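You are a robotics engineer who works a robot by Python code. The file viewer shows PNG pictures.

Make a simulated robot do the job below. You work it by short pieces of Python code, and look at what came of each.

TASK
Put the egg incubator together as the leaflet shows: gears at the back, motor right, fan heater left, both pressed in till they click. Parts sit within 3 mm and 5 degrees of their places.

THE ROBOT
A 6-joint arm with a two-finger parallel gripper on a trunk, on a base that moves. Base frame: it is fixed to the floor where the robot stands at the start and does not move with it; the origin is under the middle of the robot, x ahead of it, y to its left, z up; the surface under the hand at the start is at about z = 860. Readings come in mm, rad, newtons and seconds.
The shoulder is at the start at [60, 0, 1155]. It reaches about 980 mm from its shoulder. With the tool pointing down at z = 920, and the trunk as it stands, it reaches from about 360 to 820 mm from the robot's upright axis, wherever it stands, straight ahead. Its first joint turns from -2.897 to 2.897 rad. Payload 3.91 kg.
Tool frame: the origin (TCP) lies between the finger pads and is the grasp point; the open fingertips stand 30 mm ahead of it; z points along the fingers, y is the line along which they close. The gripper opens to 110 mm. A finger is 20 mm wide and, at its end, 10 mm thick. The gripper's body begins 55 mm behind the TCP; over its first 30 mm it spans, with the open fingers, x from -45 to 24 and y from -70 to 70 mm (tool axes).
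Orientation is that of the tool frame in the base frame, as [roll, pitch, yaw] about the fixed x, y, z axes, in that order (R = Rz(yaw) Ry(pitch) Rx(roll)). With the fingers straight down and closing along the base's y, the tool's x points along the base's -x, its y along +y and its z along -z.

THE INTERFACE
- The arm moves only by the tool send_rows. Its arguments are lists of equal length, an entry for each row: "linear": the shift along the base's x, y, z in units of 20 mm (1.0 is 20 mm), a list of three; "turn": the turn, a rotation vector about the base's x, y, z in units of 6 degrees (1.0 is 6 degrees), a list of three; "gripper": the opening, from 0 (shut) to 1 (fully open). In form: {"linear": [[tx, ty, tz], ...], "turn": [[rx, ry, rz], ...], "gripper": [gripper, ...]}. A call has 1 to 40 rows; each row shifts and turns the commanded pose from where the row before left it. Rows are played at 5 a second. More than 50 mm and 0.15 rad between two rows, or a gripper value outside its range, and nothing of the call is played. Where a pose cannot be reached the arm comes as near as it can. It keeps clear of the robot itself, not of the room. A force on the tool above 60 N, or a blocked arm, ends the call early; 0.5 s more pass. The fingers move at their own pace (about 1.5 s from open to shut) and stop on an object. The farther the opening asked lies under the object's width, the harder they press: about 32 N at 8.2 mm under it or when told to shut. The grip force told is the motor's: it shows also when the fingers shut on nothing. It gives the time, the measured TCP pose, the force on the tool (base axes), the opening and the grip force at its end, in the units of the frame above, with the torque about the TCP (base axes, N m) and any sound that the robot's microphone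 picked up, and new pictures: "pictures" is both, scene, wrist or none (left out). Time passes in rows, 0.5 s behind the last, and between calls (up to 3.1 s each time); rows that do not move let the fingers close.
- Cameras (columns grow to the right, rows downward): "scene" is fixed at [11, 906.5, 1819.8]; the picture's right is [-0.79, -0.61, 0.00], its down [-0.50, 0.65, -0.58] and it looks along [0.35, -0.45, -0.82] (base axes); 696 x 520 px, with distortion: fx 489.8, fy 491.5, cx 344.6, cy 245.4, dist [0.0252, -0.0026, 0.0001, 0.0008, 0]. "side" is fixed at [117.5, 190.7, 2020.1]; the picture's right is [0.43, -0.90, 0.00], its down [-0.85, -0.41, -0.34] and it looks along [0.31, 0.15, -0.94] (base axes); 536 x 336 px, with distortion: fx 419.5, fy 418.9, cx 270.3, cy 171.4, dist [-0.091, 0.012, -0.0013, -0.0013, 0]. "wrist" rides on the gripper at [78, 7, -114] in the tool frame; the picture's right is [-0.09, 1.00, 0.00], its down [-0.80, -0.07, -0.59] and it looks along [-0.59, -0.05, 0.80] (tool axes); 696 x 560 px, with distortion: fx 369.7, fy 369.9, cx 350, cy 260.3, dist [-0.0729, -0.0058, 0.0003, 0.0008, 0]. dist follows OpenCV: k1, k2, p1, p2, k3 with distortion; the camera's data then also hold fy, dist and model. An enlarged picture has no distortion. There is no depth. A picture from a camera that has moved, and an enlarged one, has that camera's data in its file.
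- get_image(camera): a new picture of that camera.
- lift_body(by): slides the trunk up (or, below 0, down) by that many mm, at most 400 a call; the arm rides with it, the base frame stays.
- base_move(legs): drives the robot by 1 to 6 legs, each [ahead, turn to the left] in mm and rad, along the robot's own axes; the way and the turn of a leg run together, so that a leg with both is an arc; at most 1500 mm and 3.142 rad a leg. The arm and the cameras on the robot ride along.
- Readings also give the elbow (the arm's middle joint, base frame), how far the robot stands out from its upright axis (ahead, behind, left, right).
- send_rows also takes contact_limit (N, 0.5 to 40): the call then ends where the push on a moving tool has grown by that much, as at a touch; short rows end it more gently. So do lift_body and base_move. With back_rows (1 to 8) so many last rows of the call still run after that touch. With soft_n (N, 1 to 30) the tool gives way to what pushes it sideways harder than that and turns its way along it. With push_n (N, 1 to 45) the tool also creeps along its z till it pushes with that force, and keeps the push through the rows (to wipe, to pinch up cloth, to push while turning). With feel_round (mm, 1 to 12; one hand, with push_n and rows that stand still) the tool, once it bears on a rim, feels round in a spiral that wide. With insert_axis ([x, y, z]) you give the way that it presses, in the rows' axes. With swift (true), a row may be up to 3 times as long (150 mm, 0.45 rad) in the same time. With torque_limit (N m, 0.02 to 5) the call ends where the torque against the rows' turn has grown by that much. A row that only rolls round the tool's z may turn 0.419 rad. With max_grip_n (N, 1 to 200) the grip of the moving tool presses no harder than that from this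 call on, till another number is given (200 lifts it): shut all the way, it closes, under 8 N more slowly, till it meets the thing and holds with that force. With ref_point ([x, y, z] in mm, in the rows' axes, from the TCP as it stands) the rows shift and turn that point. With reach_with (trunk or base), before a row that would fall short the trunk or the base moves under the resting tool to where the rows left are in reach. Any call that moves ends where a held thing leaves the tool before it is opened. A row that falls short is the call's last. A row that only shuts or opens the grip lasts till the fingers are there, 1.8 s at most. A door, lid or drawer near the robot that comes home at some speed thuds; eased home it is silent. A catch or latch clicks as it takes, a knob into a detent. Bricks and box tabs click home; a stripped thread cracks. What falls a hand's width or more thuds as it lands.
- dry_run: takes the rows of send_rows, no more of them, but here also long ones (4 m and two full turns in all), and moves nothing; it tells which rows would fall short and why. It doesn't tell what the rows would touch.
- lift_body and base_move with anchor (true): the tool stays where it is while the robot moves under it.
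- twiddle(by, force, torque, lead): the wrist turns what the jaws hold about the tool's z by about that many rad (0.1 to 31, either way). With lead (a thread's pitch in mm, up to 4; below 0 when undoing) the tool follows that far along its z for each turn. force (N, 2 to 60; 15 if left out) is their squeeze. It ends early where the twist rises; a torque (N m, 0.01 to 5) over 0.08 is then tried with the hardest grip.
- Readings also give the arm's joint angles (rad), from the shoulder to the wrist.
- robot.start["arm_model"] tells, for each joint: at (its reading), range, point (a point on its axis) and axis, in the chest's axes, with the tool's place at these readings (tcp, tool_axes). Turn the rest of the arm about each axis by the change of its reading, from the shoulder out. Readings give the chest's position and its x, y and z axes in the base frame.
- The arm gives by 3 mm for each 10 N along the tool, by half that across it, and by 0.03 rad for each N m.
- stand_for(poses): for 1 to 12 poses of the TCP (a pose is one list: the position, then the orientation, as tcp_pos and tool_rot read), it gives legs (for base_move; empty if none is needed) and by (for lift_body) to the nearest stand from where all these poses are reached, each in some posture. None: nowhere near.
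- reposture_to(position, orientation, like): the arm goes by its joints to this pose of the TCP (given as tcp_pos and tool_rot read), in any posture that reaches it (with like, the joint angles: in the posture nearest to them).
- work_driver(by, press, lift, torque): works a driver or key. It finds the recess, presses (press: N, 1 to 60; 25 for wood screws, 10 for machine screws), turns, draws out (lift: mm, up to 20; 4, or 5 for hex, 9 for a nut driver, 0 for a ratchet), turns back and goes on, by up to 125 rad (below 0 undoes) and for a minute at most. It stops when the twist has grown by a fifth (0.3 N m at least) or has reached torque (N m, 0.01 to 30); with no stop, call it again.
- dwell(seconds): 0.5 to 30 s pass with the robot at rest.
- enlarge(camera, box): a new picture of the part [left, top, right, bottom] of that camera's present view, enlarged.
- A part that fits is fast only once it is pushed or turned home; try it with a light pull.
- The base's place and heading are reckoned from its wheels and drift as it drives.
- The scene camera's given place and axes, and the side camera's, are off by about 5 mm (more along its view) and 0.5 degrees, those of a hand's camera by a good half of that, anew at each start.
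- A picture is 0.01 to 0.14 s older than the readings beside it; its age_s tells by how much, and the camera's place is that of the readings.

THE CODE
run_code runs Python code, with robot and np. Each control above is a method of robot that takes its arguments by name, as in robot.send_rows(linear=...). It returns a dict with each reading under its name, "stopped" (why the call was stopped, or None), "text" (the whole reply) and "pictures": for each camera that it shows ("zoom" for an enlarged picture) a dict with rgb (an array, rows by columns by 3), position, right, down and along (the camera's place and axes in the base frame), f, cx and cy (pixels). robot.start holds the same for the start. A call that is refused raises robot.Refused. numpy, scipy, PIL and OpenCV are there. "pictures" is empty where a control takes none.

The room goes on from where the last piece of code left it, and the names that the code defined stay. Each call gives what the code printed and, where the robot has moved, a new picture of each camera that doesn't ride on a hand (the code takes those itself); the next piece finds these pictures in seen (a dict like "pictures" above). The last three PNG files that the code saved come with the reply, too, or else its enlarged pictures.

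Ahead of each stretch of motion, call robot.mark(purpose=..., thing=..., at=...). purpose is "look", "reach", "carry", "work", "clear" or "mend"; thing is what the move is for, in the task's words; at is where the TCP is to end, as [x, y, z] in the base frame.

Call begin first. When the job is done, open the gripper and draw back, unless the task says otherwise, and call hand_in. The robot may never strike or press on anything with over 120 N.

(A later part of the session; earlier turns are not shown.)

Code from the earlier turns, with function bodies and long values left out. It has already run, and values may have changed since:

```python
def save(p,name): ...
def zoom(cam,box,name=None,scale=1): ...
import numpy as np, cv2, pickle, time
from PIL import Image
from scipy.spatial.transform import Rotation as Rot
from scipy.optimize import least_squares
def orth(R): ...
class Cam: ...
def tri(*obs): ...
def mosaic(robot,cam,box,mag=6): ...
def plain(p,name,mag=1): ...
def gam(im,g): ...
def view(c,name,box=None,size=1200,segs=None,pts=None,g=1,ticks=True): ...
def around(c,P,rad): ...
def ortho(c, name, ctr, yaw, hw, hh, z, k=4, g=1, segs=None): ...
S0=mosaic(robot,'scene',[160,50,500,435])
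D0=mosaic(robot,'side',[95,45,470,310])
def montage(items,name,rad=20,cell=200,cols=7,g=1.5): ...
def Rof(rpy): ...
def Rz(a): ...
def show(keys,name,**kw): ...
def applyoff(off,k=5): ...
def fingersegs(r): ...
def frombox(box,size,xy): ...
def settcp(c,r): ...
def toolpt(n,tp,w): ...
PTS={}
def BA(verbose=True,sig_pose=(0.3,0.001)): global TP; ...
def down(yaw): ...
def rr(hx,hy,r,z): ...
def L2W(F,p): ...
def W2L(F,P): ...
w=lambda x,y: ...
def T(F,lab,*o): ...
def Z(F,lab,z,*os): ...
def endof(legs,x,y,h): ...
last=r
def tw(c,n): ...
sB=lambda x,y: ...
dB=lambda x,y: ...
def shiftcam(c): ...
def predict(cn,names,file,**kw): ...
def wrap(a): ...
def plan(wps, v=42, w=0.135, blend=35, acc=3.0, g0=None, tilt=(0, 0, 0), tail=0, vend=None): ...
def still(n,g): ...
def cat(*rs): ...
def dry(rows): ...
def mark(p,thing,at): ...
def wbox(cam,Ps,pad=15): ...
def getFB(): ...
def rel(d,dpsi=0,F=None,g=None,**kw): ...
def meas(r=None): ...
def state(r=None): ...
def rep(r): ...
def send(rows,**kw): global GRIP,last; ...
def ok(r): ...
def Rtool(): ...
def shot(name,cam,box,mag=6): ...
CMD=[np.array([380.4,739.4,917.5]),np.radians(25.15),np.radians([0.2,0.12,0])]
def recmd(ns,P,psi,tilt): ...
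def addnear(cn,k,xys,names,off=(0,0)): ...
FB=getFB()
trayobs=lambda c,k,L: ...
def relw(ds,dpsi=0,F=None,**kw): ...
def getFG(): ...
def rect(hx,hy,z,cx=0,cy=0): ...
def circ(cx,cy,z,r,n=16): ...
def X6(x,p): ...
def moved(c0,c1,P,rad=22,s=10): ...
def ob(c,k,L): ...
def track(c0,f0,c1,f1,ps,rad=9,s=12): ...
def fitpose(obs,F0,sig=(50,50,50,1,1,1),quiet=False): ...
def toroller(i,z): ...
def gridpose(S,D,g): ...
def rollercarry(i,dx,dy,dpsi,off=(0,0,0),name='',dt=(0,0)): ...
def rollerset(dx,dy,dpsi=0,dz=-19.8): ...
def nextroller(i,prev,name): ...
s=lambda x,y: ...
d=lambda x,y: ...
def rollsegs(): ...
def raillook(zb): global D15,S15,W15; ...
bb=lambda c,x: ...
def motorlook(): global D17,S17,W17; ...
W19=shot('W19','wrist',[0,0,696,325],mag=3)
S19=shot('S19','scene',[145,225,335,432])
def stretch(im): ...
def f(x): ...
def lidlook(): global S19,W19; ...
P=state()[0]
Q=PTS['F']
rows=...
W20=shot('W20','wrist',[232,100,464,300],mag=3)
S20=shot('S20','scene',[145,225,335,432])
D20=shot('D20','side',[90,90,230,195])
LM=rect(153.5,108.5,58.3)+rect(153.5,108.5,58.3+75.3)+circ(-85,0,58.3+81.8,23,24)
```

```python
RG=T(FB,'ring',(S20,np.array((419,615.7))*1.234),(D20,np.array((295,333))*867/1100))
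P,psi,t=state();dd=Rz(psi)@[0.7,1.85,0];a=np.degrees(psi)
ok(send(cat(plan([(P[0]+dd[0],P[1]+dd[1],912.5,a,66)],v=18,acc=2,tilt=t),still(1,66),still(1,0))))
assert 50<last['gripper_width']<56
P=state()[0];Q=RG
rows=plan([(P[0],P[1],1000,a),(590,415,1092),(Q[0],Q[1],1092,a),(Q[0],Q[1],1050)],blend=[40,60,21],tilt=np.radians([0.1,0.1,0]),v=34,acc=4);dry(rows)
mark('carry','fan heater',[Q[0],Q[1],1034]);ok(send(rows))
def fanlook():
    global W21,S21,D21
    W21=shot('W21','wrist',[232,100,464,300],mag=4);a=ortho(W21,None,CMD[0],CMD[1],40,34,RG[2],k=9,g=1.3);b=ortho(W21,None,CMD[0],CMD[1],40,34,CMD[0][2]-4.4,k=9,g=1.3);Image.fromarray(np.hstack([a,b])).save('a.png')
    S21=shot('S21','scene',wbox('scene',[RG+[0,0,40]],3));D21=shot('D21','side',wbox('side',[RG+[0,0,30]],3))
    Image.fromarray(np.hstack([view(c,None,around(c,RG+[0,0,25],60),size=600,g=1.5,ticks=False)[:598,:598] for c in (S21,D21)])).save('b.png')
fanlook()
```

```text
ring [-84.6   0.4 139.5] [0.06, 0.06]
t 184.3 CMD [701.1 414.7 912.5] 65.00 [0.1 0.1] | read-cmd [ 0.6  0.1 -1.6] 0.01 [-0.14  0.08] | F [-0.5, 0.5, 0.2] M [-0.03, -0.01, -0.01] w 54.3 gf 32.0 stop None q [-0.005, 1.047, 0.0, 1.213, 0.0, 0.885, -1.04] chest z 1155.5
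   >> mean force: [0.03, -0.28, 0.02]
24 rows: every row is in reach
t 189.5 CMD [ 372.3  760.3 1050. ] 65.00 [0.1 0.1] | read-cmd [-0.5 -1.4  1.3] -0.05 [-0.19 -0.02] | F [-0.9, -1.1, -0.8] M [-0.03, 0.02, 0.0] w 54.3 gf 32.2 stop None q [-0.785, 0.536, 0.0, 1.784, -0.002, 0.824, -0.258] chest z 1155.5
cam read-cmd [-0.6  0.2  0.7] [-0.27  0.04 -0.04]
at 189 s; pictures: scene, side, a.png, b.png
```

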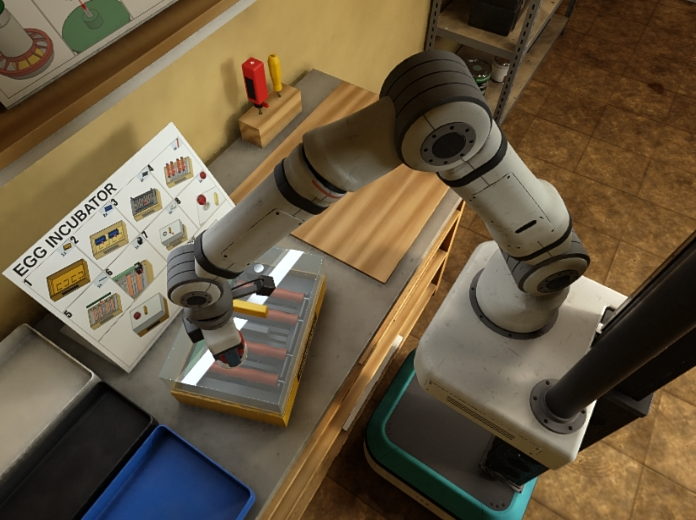

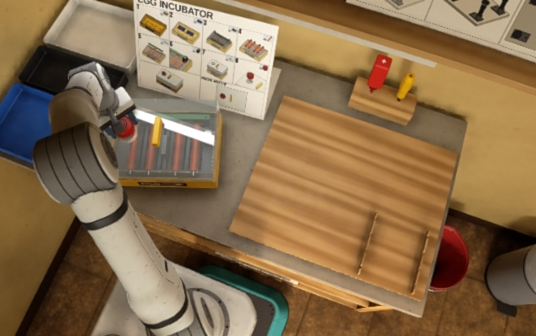

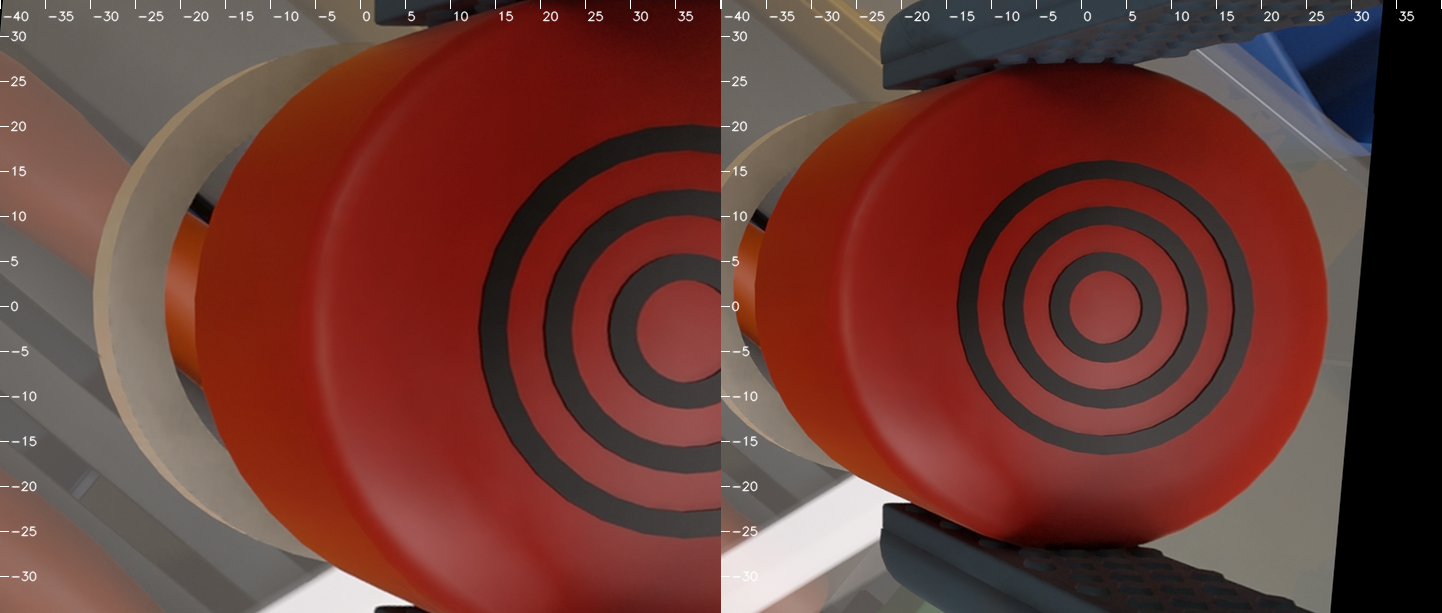

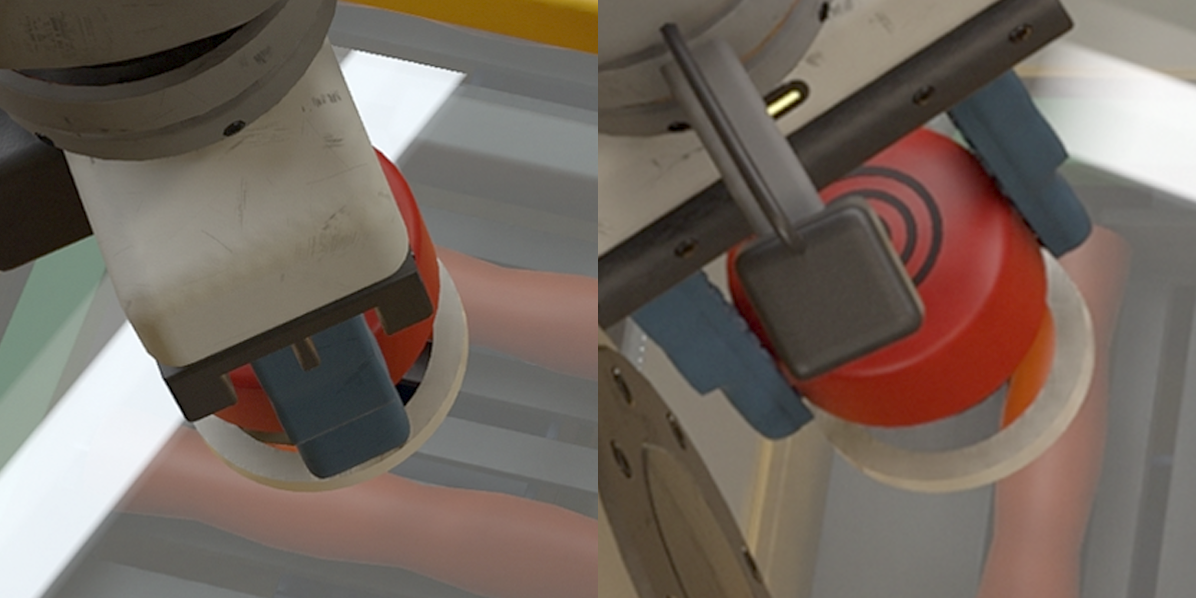

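```python
def redpts(c,P,rad,thr=0.5,step=4,keep=None):
    l,t,r_,b=[int(v) for v in around(c,P,rad)];l=max(l,0);t=max(t,0);im=cv2.GaussianBlur(c.rgb[t:b,l:r_],(0,0),0.7).astype(float)
    sc=(im[...,0]-im[...,1])/(im[...,0]+im[...,1]+8);m=cv2.resize(sc,None,fx=3,fy=3,interpolation=cv2.INTER_CUBIC)>thr
    cs=max(cv2.findContours(m.astype(np.uint8),cv2.RETR_EXTERNAL,cv2.CHAIN_APPROX_NONE)[0],key=cv2.contourArea)[:,0]
    return ((cs[::max(1,len(cs)//90)]+.5)/3-.5)+[l,t]
def sil(c,uv,pos,tilt,sh):
    R,z0,z1,r0,r1=sh;o,dd=c.ray(uv);M=Rot.from_rotvec([*tilt,0]).as_matrix();o=(o-pos)@M;dd=dd@M
    a=np.linspace(0,np.pi/2,12);z=np.r_[z0+r0-r0*np.cos(a),np.linspace(z0+r0,z1-r1,15),z1-r1+r1*np.sin(a)];r=np.r_[R-r0+r0*np.sin(a),np.full(15,R),R-r1+r1*np.cos(a)]
    q=o[None,None,:2]+dd[:,None,:2]*((z[None,:]-o[2])/dd[:,2:3])[...,None];return (np.linalg.norm(q,axis=-1)-r).min(1)
Fp=PTS['F'].copy();Fh=CMD[0]-[0,0,4]
dat=[(c,redpts(c,Fp-[0,0,12],48,0.33),0) for c in (S0,W20)]+[(c,redpts(c,Fh-[0,0,12],50,0.36),1) for c in (S21,D21,W21)]+[(D0,redpts(D0,Fp-[0,0,12],48,0.33),0)]
def oP(c,ctr,yaw,z,x,y): return c.proj(np.r_[ctr[:2]+(Rz(yaw)@[x,y,0])[:2],z])
uv20=oP(W20,W20.tcp[0],np.radians(65),908.3,0.75,1.85);uv21=oP(W21,CMD[0],CMD[1],CMD[0][2]-4.4,2.7,-0.1)
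# ring edges in the wrist view (left picture, 9 px/mm)
rin=[(165,300),(171,245),(190,197),(222,156),(171,351),(190,397),(215,432)];rout=[(108,300),(118,228),(152,152),(200,101),(260,63),(320,45),(120,376),(155,448),(205,502),(270,541)]
ruv=[(oP(W21,CMD[0],CMD[1],RG[2],u/9-40,34-v/9),r) for L,r in ((rin,23.0),(rout,29.35)) for u,v in L]
def f(x):
    sh=x[:5];p0=Fp+x[5:8];e0=x[8:11];p1=x[11:14];e1=x[14:17];tl=x[17:19];out=[]
    for c,uv,h in dat:
        pos=(p1+(e1 if c is W21 else 0)) if h else (p0+(e0 if c is W20 else 0));out.append(sil(c,uv,pos,tl if h else (0,0),sh)/0.3)
    out+=[(W20.proj(p0+e0)-uv20)/0.5,(W21.proj(p1+e1)-uv21)/0.5,x[5:8]/0.15,e0/[2,2,.7],e1/[1.5,1.5,.7],tl/0.01,(sh[3:]-2)/0.5]
    out.append([(np.linalg.norm((W21.onz(uv,RG[2]+e1[2])-RG-e1)[:2])-r)/0.1 for uv,r in ruv])
    return np.concatenate(out)
sol=least_squares(f,np.r_[27.4,-32,-3,2,2,np.zeros(6),Fh,np.zeros(5)],loss='soft_l1',x_scale='jac');sol=least_squares(f,sol.x,loss='cauchy',x_scale='jac');x=sol.x;FSH=x[:5]
print('shape',x[:5],'p0',x[5:8],'e0',x[8:11],'e1',x[14:17],'tilt',np.degrees(x[17:19]))
tip=x[11:14]+Rot.from_rotvec([*x[17:19],0]).apply([0,0,-42.3]);print('top-ring (hand axes)',Rz(CMD[1]).T@(x[11:14]-RG),'tip-ring',Rz(CMD[1]).T@(tip-RG))
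ims=[]
for c,uv,h in dat:
    pos=(x[11:14]+(x[14:17] if c is W21 else 0)) if h else (Fp+x[5:8]+(x[8:11] if c is W20 else 0));e=sil(c,uv,pos,x[17:19] if h else (0,0),FSH)
    b=around(c,pos-[0,0,12],42);im=view(c,None,b,size=260,ticks=False,g=1.5)[:258,:258].copy();k=260/(b[2]-b[0])
    for u,ee in zip(uv,e): cv2.circle(im,tuple(int(v) for v in (u-b[:2])*k),1,(0,255,0) if abs(ee)<.35 else (0,0,255),-1)
    ims.append(im)
Image.fromarray(np.hstack(ims)).save('a.png')
```

```text
shape [ 27.959 -29.518  -2.733   2.028   2.256] p0 [-0.202 -0.078  0.229] e0 [-1.158  1.348 -0.056] e1 [-0.253  1.687 -0.55 ] tilt [ 0.083 -0.538]
top-ring (hand axes) [ 0.308 -0.96  50.122] tip-ring [ 0.531 -1.294  7.824]
at 189 s; pictures: a.png
```

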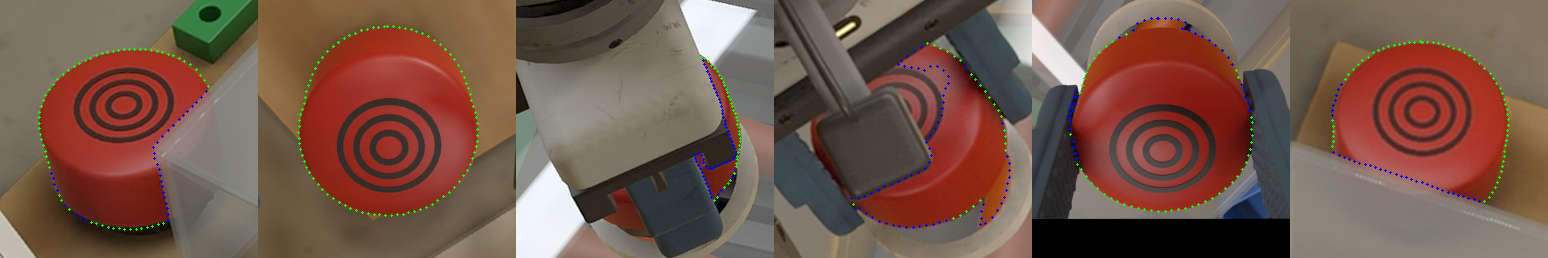

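```python
low=[(195,300),(199,250),(212,205),(238,152),(280,100),(330,60),(198,350),(208,400),(232,458),(270,515),(320,562),(380,595),(400,33)]
dat[4]=(W21,np.vstack([dat[4][1],[oP(W21,CMD[0],CMD[1],RG[2],u/9-40,34-v/9) for u,v in low]]),1)
def f2(x):
    r=f(x);n=sum(len(uv) for c,uv,h in dat);r[n+13:n+15]*=0.2;return r
best=[]
for dz in (0,-1.5,-3):
  for tl in (-2,0,2):
    x0=x.copy();x0[13]+=dz;x0[17:19]=np.radians(tl)*(Rz(CMD[1])@[0,1,0])[:2]
    s_=least_squares(f2,x0,loss='cauchy',x_scale='jac',f_scale=2);s_=least_squares(f2,s_.x,loss='cauchy',x_scale='jac');best.append((s_.cost,s_.x))
print([round(b[0],1) for b in best]);x=min(best,key=lambda b:b[0])[1];FSH=x[:5]
print('shape',x[:5],'p0',x[5:8],'e0',x[8:11],'e1',x[14:17],'tilt',np.degrees(x[17:19]))
tip=x[11:14]+Rot.from_rotvec([*x[17:19],0]).apply([0,0,-42.3]);print('top-ring (hand axes)',Rz(CMD[1]).T@(x[11:14]-RG),'tip-ring',Rz(CMD[1]).T@(tip-RG))
ims=[]
for c,uv,h in dat:
    pos=(x[11:14]+(x[14:17] if c is W21 else 0)) if h else (Fp+x[5:8]+(x[8:11] if c is W20 else 0));e=sil(c,uv,pos,x[17:19] if h else (0,0),FSH)
    b=around(c,pos-[0,0,12],42);im=view(c,None,b,size=260,ticks=False,g=1.5)[:258,:258].copy();k=260/(b[2]-b[0])
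    for u,ee in zip(uv,e): cv2.circle(im,tuple(int(v) for v in (u-b[:2])*k),1,(0,255,0) if abs(ee)<.35 else (0,0,255),-1)
    ims.append(im)
    if c is W21: print(e[-13:].round(2))
Image.fromarray(np.hstack(ims)).save('a.png')
```

```text
[np.float64(618.3), np.float64(618.3), np.float64(618.3), np.float64(618.3), np.float64(618.3), np.float64(618.3), np.float64(618.3), np.float64(618.3), np.float64(618.3)]
shape [ 27.952 -29.599  -2.799   1.981   2.274] p0 [-0.202 -0.078  0.324] e0 [-1.164  1.337 -0.049] e1 [-0.448  1.522 -0.037] tilt [ 0.096 -0.488]
top-ring (hand axes) [ 0.281 -1.047 49.971] tip-ring [ 0.498 -1.344  7.672]
[0.16 0.45 0.58 0.76 0.91 1.06 0.02 0.07 0.14 0.4  0.68 0.74 0.68]
at 189 s; pictures: a.png
```

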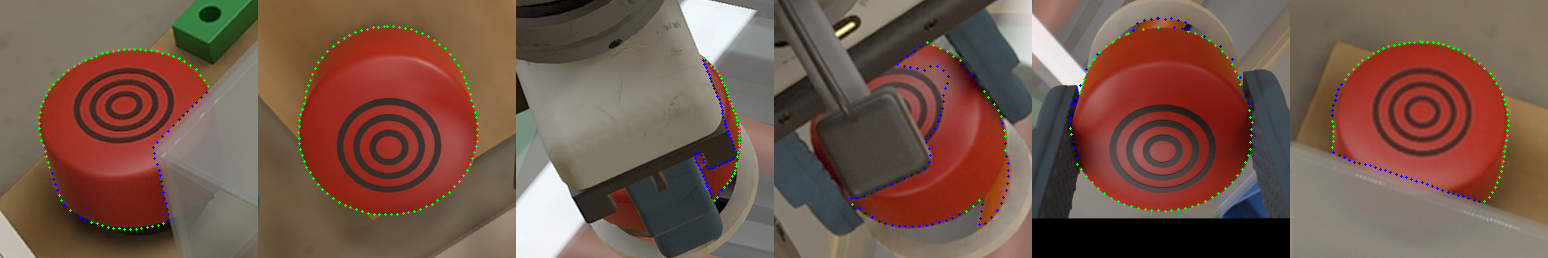

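```python
FH=[0,0,0,CMD[1]]
send(cat(relw([[-0.5,0.9,-3],[-0.5,0.9,-10.5]],0,F=FH,v=2,blend=1,tilt=CMD[2]+np.radians([0.05,0.15,0])),still(3,0)))
fanlook()
```

```text
t 191.5 CMD [ 371.3  760.2 1039.5] 65.00 [0.15 0.25] | read-cmd [ 0.9 -1.6  0. ] -0.05 [-0.24 -0.17] | F [0.0, -0.1, -0.5] M [0.02, 0.01, 0.05] w 54.3 gf 31.9 stop None q [-0.785, 0.553, 0.0, 1.791, -0.002, 0.801, -0.258] chest z 1155.5
   >> mean force: [0.17, -0.11, -0.9]
cam read-cmd [ 0.3 -0.  -1.4] [-0.26 -0.11 -0.1 ]
at 192 s; pictures: scene, side, a.png, b.png
```

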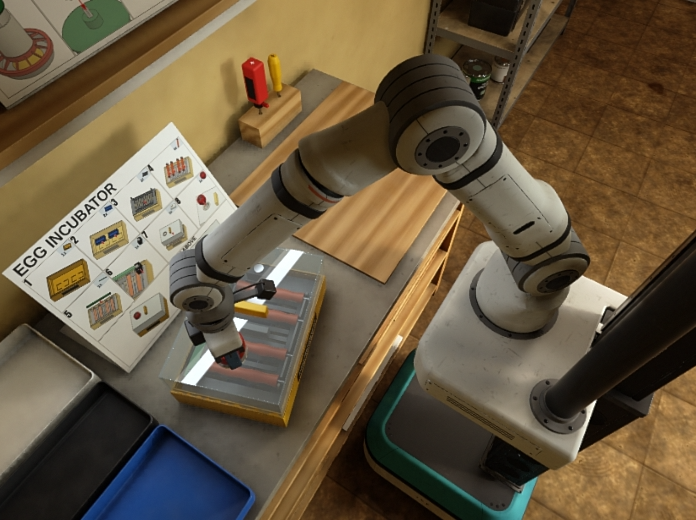

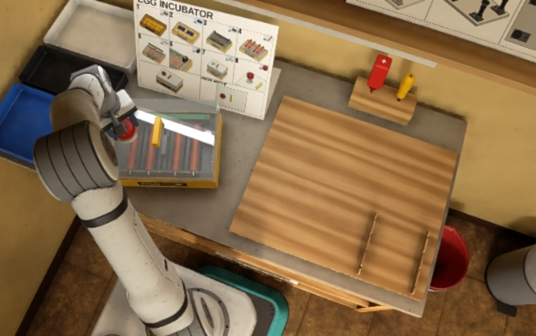

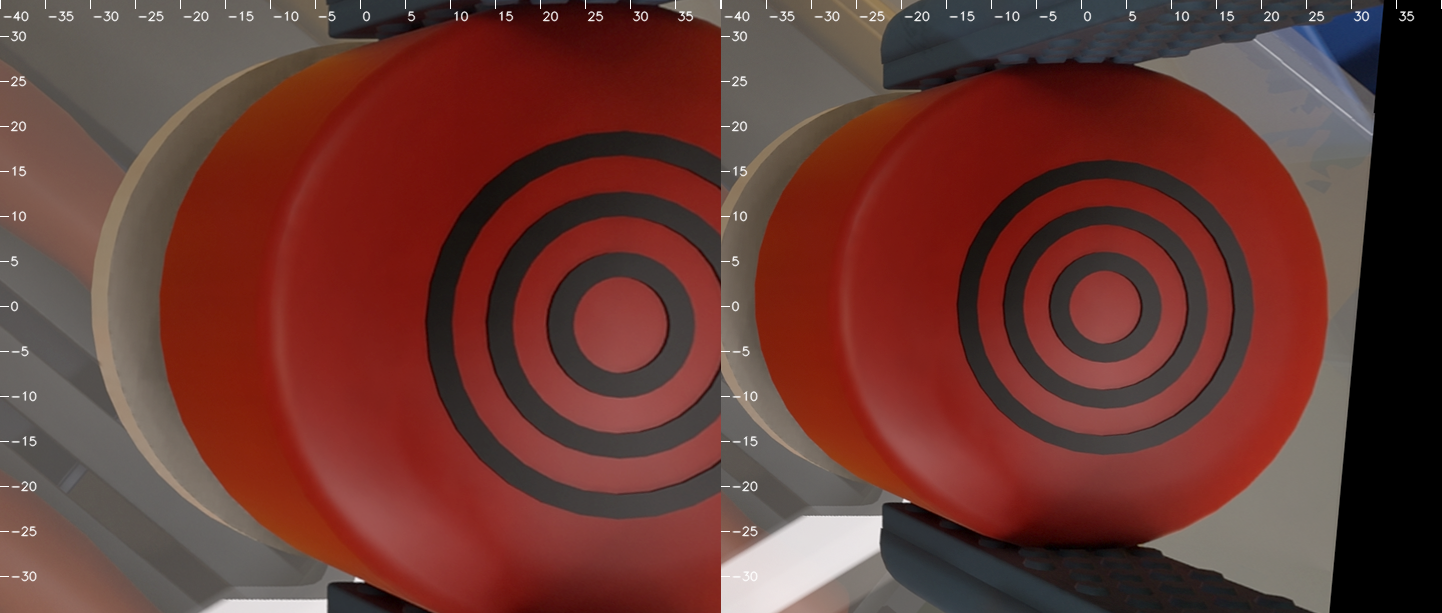

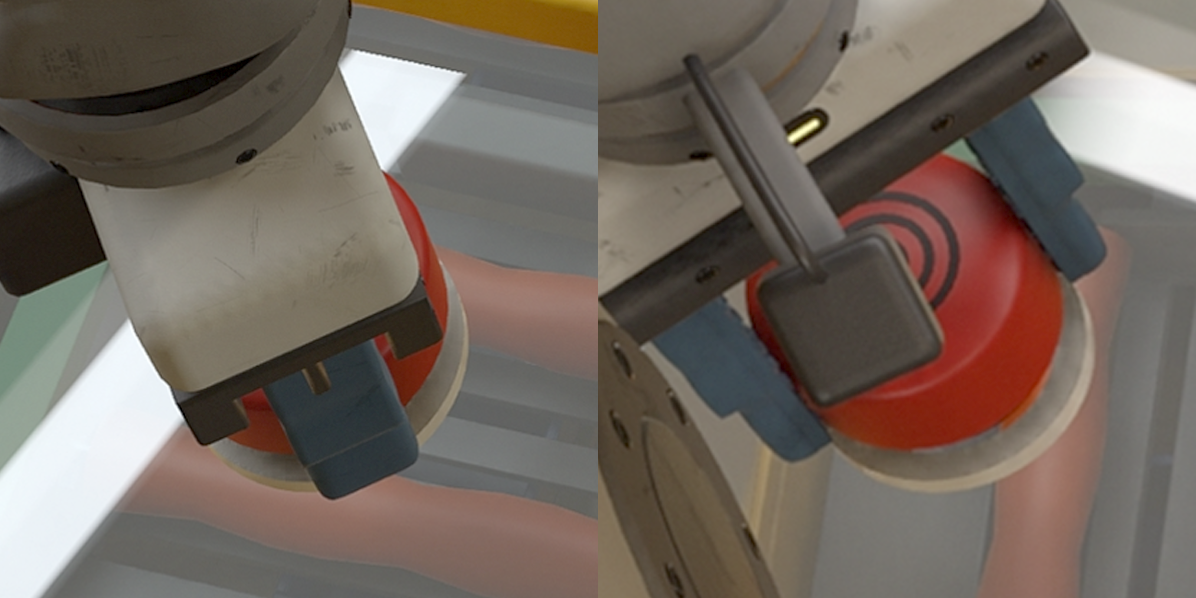

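```python
mark('work','fan heater',CMD[0]-[0,0,9.5])
r=send(cat(relw([[0,0,-14.5]],0.0,v=2),still(3,0)))
fanlook()
```

```text
t 194.0 CMD [ 371.3  760.2 1025. ] 65.00 [0.15 0.25] | read-cmd [-0.4 -1.5  4.9] 0.01 [-0.16 -0.28] | F [-1.1, -1.2, 9.1] M [-0.05, 0.0, -0.04] w 54.3 gf 31.6 stop None q [-0.785, 0.571, 0.0, 1.796, 0.0, 0.777, -0.258] chest z 1155.6
   >> mean force: [-0.65, -0.77, 9.43]
cam read-cmd [-0.3 -0.4  3.3] [-0.21 -0.14 -0.14]
at 194 s; pictures: scene, side, a.png, b.png
```

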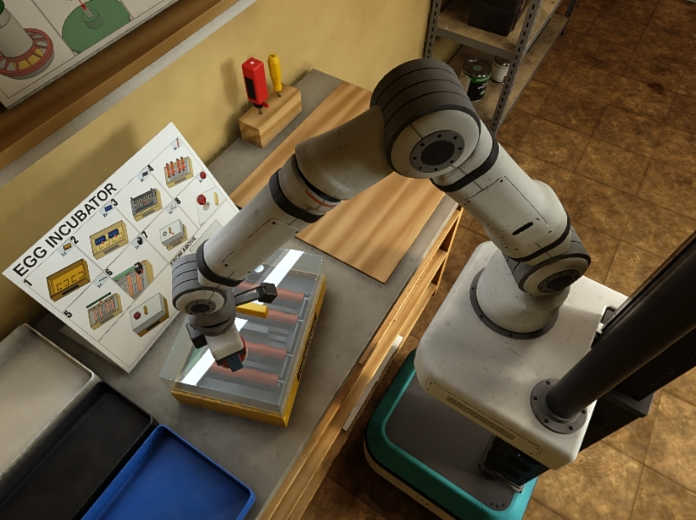

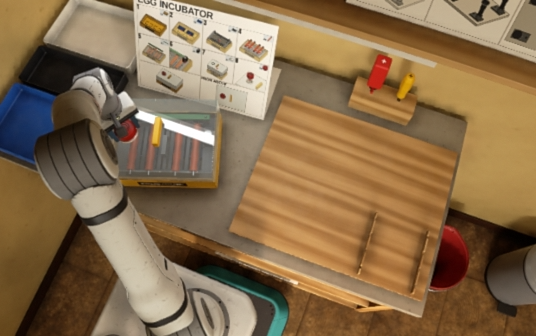

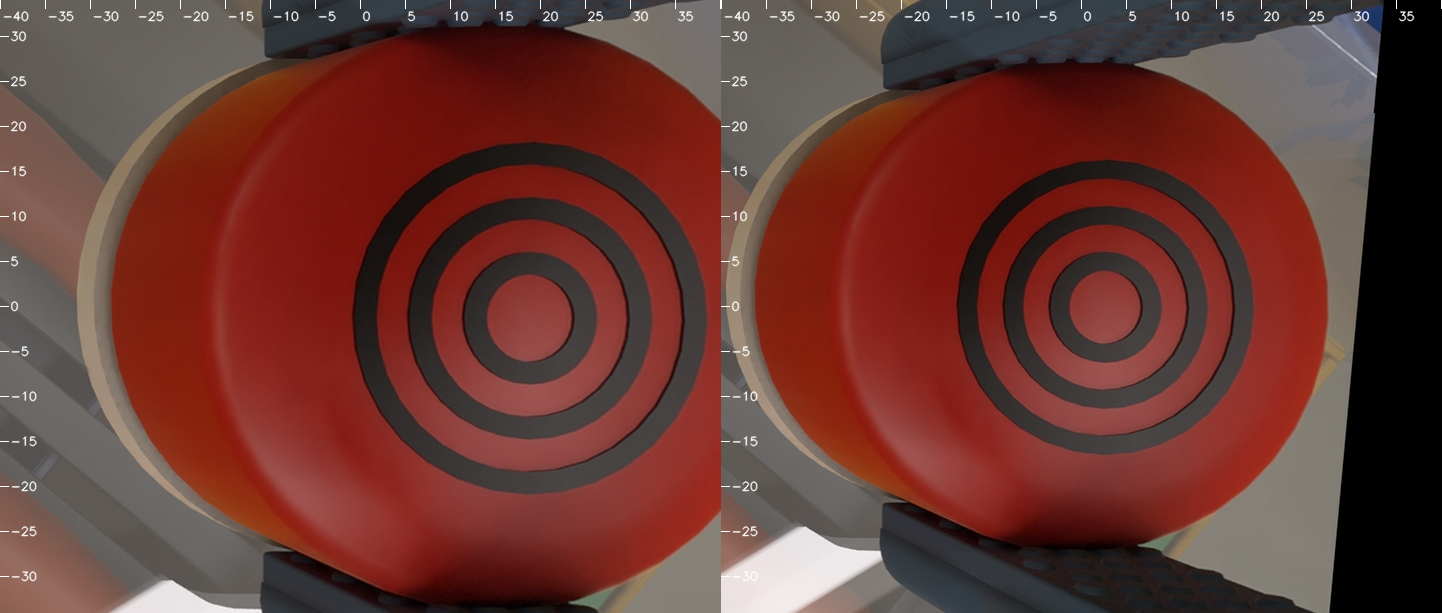

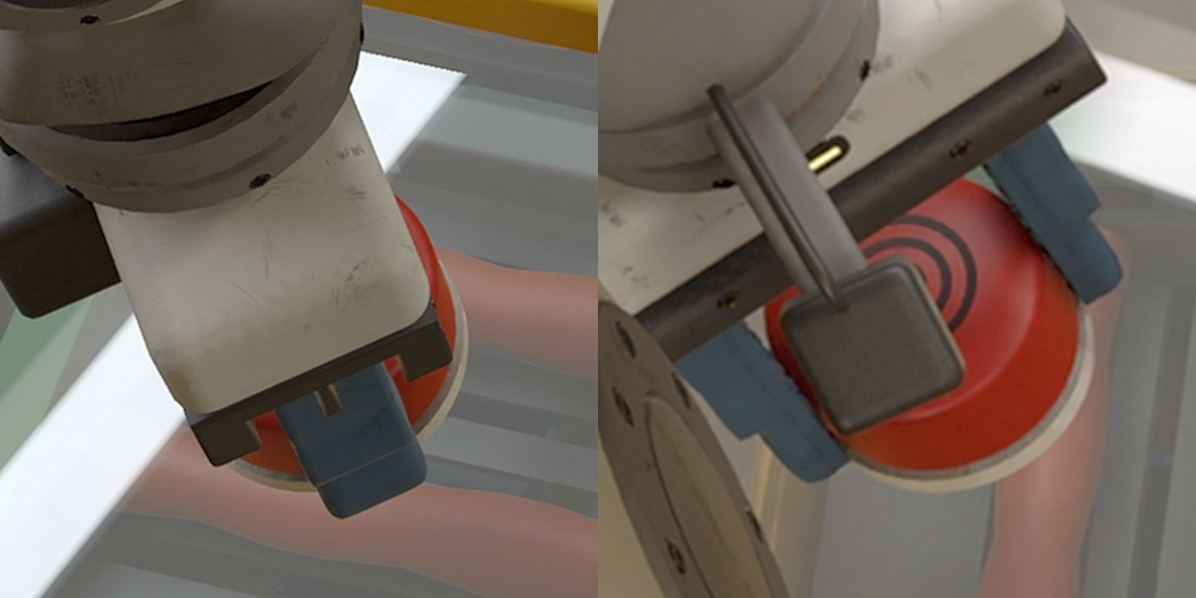

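```python
Wprev=W21
r=send(cat(relw([[0,0,-5]],0.0,v=1.5),still(3,0)))
fanlook()
```

```text
t 195.7 CMD [ 371.3  760.2 1020. ] 65.00 [0.15 0.25] | read-cmd [-0.5 -1.6  9.9] 0.01 [-0.11 -0.3 ] | F [-1.1, -1.6, 19.8] M [-0.05, 0.11, -0.03] w 54.3 gf 32.0 stop None q [-0.785, 0.572, 0.0, 1.794, 0.0, 0.775, -0.26] chest z 1155.8
   >> mean force: [-1.1, -1.29, 20.03]
cam read-cmd [-0.4 -0.5  8.2] [-0.14 -0.18 -0.14]
at 196 s; pictures: scene, side, a.png, b.png
```

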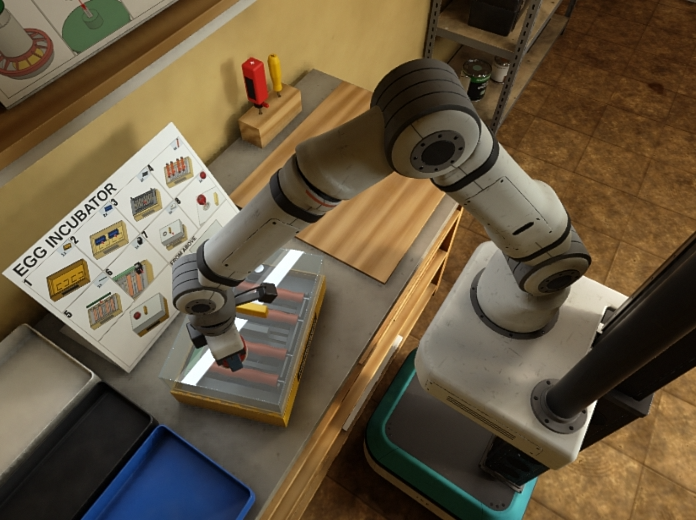

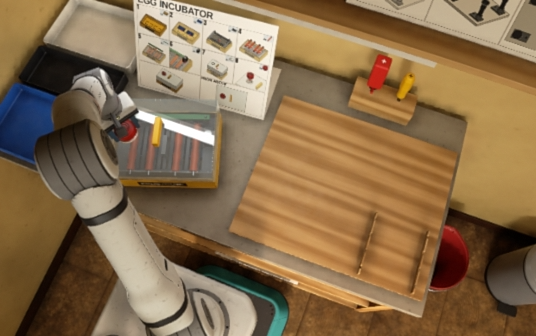

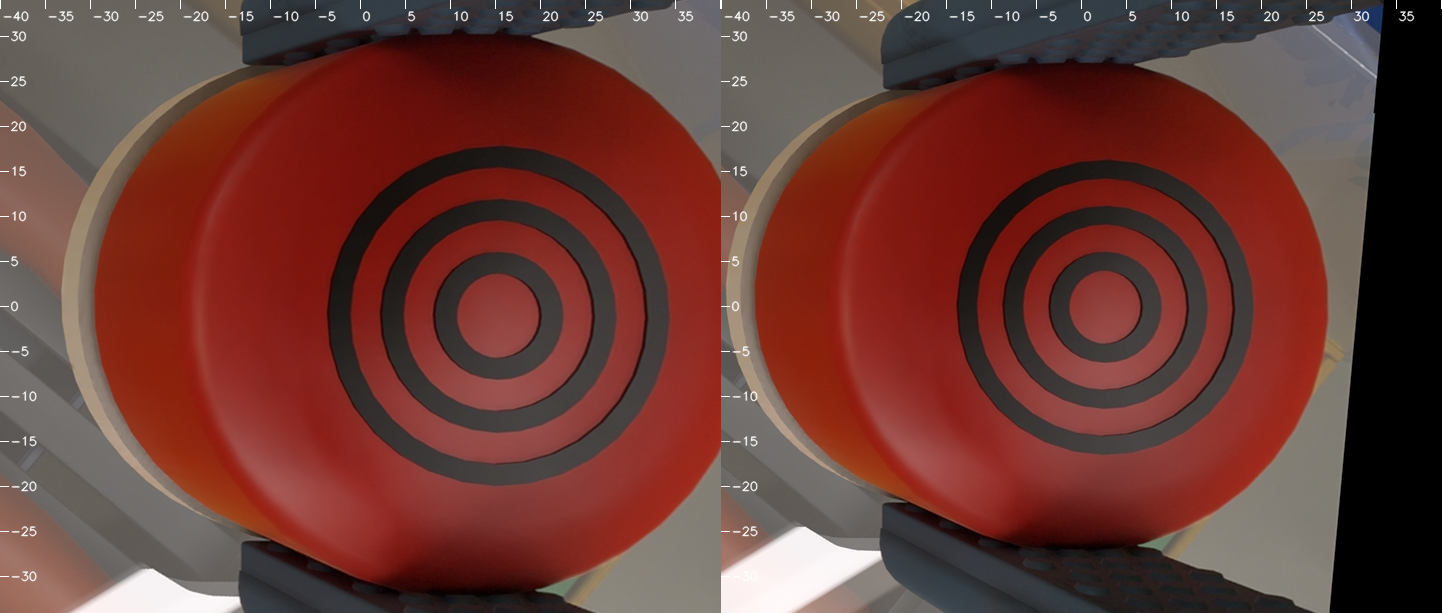

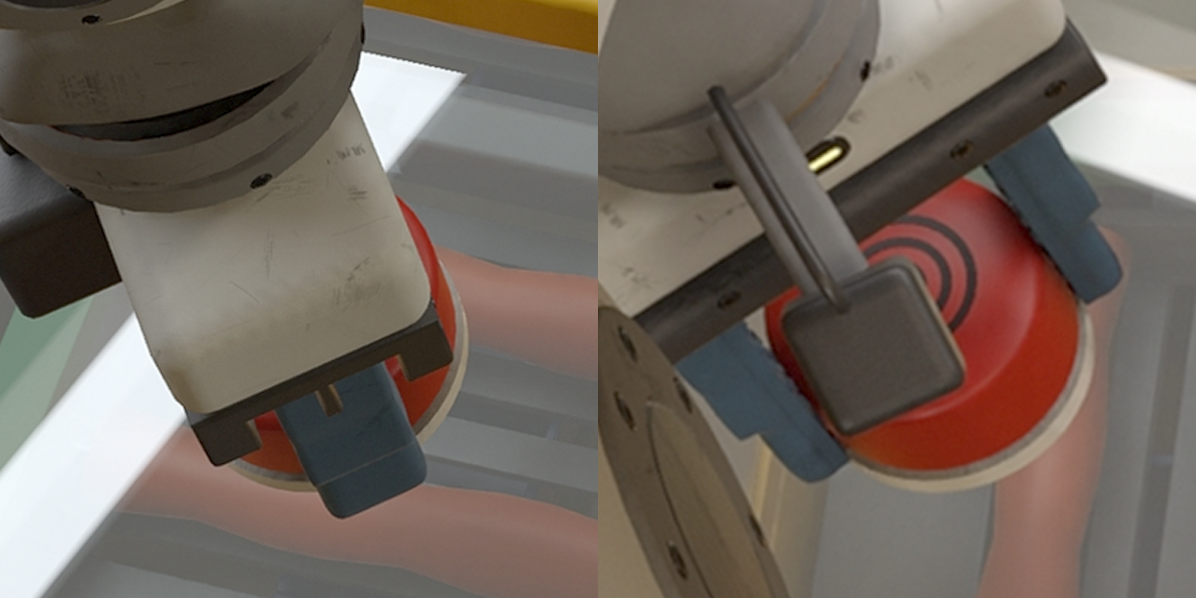

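```python
W0f=dat[4][0]
def shift(a,b,u,rad=60):
    A=cv2.cvtColor(a.rgb,cv2.COLOR_RGB2GRAY).astype(np.float32);B=cv2.cvtColor(b.rgb,cv2.COLOR_RGB2GRAY).astype(np.float32)
    pa=cv2.getRectSubPix(A,(2*rad,)*2,tuple(u));pb=cv2.getRectSubPix(B,(2*rad,)*2,tuple(u+[b.cx-a.cx,b.cy-a.cy]))
    return cv2.findTransformECC(pa,pb,np.eye(2,3,dtype=np.float32),cv2.MOTION_TRANSLATION)[1][:,2]
print(shift(W0f,Wprev,uv21),shift(W0f,W21,uv21))
Wz=mosaic(robot,'wrist',[255,150,430,243]);view(Wz,'a.png',size=1300,g=2);
Image.fromarray(np.hstack([view(c,None,around(c,RG+Rz(CMD[1])@[0,y,3],22),size=450,g=1.8,ticks=False)[:448,:448] for c,y in ((S21,29),(D21,29),(D21,-29))])).save('b.png')
```

```text
[-0.079 -0.03 ] [-0.057 -0.032]
at 196 s; pictures: a.png, b.png
```

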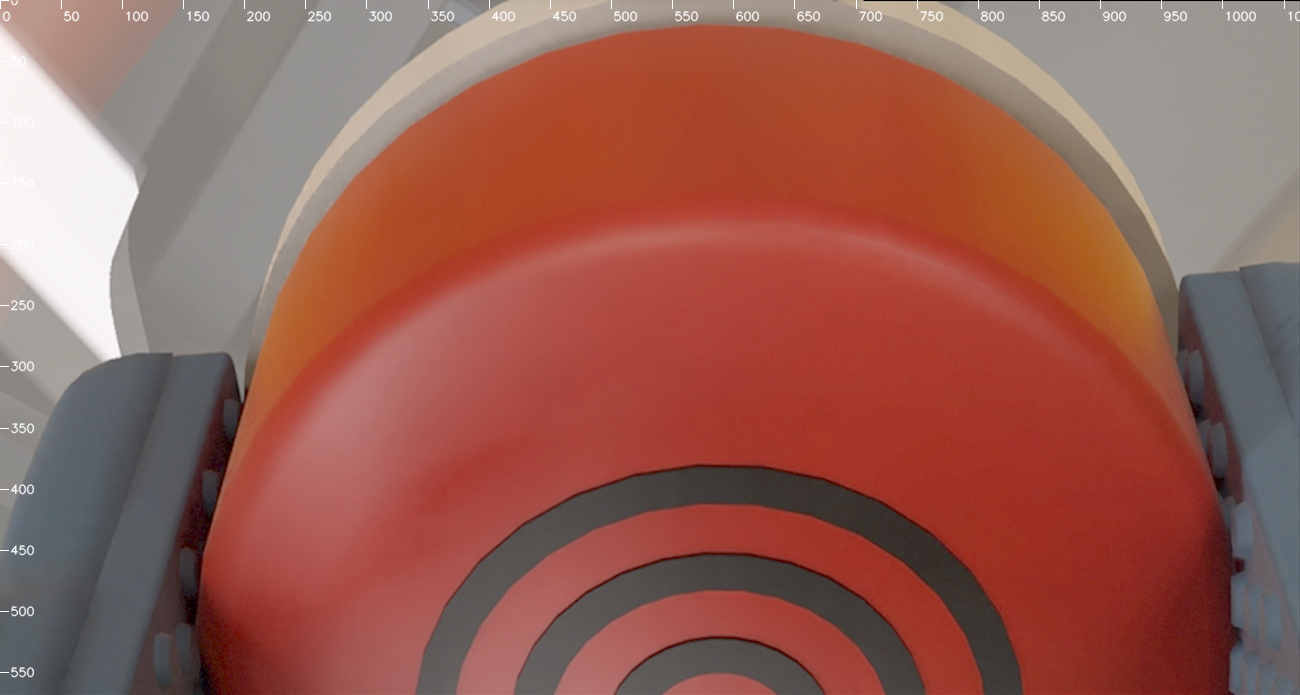

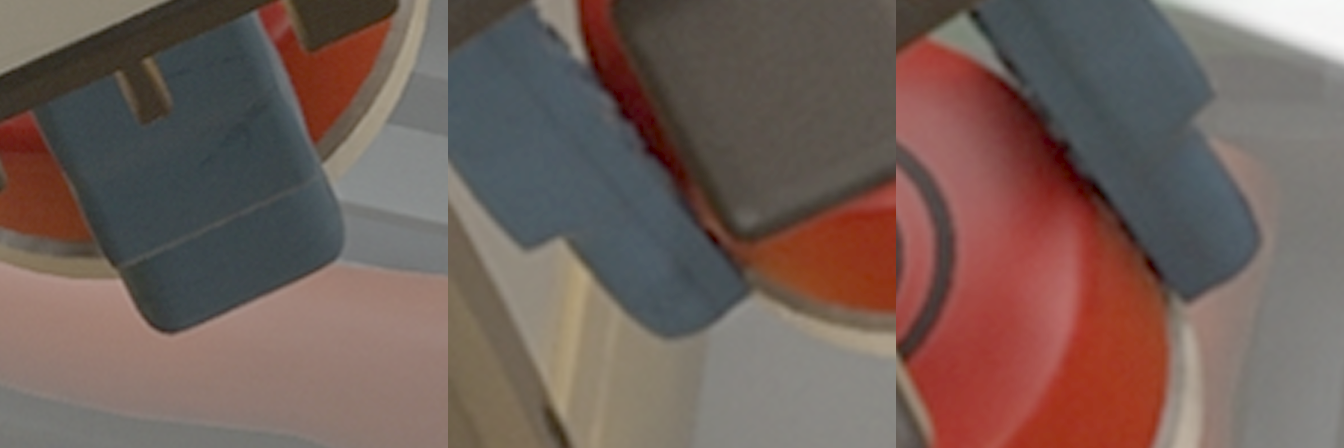

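```python
r=send(cat(relw([[0,0,-4.5]],0.0,v=1.5),still(3,0)))
W22=shot('W22','wrist',[232,100,464,300],mag=4);print(shift(W0f,W22,uv21));view(W22,'a.png',size=400,g=1.5);
```

```text
t 197.4 CMD [ 371.3  760.2 1015.5] 65.00 [0.15 0.25] | read-cmd [-0.5 -1.6 14.4] 0.01 [-0.11 -0.3 ] | F [-1.5, -2.0, 28.3] M [-0.09, 0.18, 0.01] w 54.3 gf 32.2 stop None q [-0.784, 0.574, 0.0, 1.792, 0.0, 0.775, -0.26] chest z 1155.8
   >> mean force: [-1.2, -1.99, 28.45]
cam read-cmd [ 0.5 -1.8 12.9] [-0.   -0.29 -0.06]
[-0.073 -0.072]
at 197 s; pictures: scene, side, a.png
```

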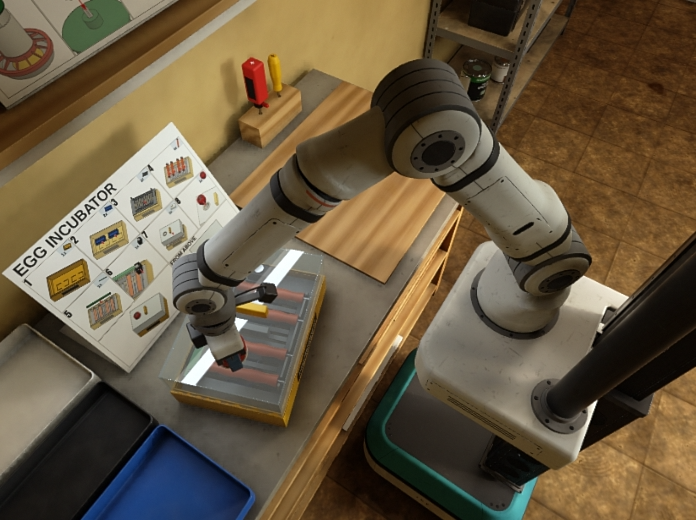

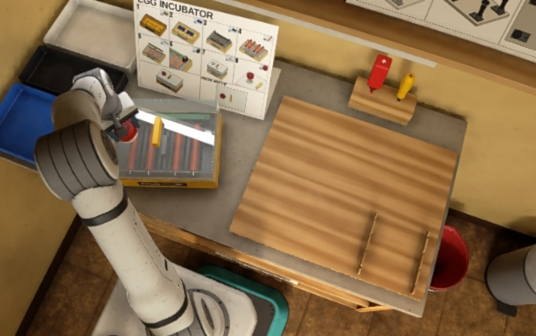

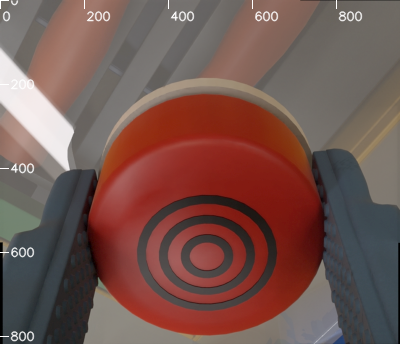

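```python
Sa=shot('Sa','side',wbox('side',[RG+[0,0,30]],3))
r=send(cat(relw([[0,0,16.3]],0.0,v=4),still(3,0)))
Sb=shot('Sb','side',wbox('side',[RG+[0,0,30]],3))
Image.fromarray(np.hstack([view(c,None,around(c,RG+[0,0,15],45),size=450,g=1.5,ticks=False)[:448,:448] for c in (Sa,Sb)])).save('b.png')
```

```text
t 199.3 CMD [ 371.3  760.2 1031.8] 65.00 [0.15 0.25] | read-cmd [ 1.   0.1 -0.4] 0.01 [-0.42 -0.16] | F [0.1, 0.4, -0.7] M [-0.01, -0.03, 0.0] w 54.3 gf 32.1 stop None q [-0.787, 0.565, 0.0, 1.794, -0.002, 0.785, -0.257] chest z 1154.8
   >> mean force: [-0.33, 0.08, -0.81]
at 199 s; pictures: scene, side, b.png
```

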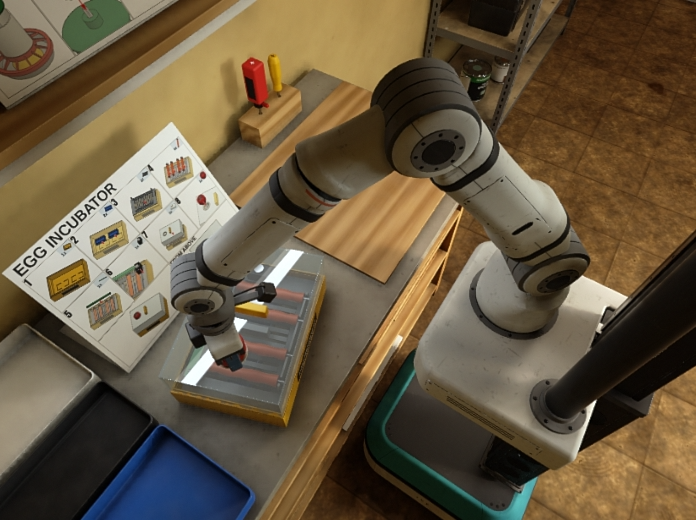

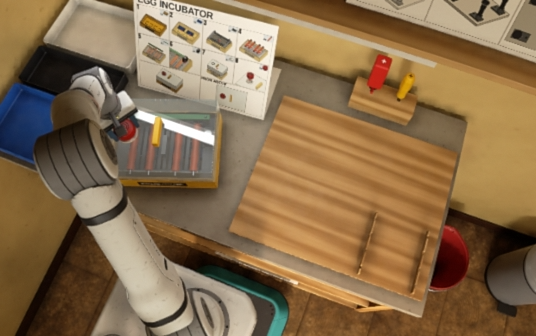

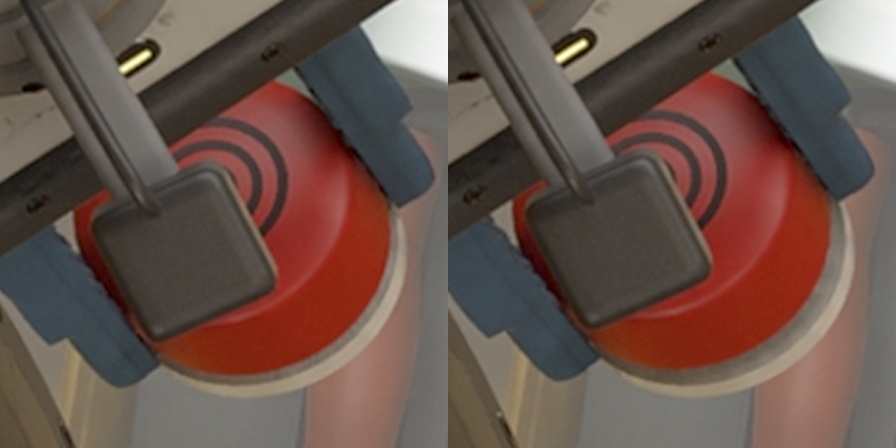

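```python
mark('mend','fan heater',CMD[0]+[0,0,5])
ok(send(cat(rel([0,0,-1.8],acc=1,g=0),still(1,63),rel([0,0,7],acc=1,g=63,g0=63,v=5))))
fanlook()
Image.fromarray(np.hstack([view(c,None,around(c,RG+[0,0,15],45),size=450,g=1.5,ticks=False)[:448,:448] for c in (Sa,D21)])).save('b.png')
```

```text
t 200.8 CMD [ 371.3  760.2 1037. ] 65.00 [0.15 0.25] | read-cmd [ 1.7 -0.6 -1.4] 0.01 [-0.42 -0.16] | F [0.2, -0.4, -1.1] M [0.02, 0.03, -0.01] w 63.4 gf 0.0 stop None q [-0.787, 0.557, 0.0, 1.792, -0.002, 0.796, -0.257] chest z 1154.8
cam read-cmd [-0.5 -0.   0.2] [-0.3  -0.2  -0.01]
at 201 s; pictures: scene, side, a.png, b.png
```

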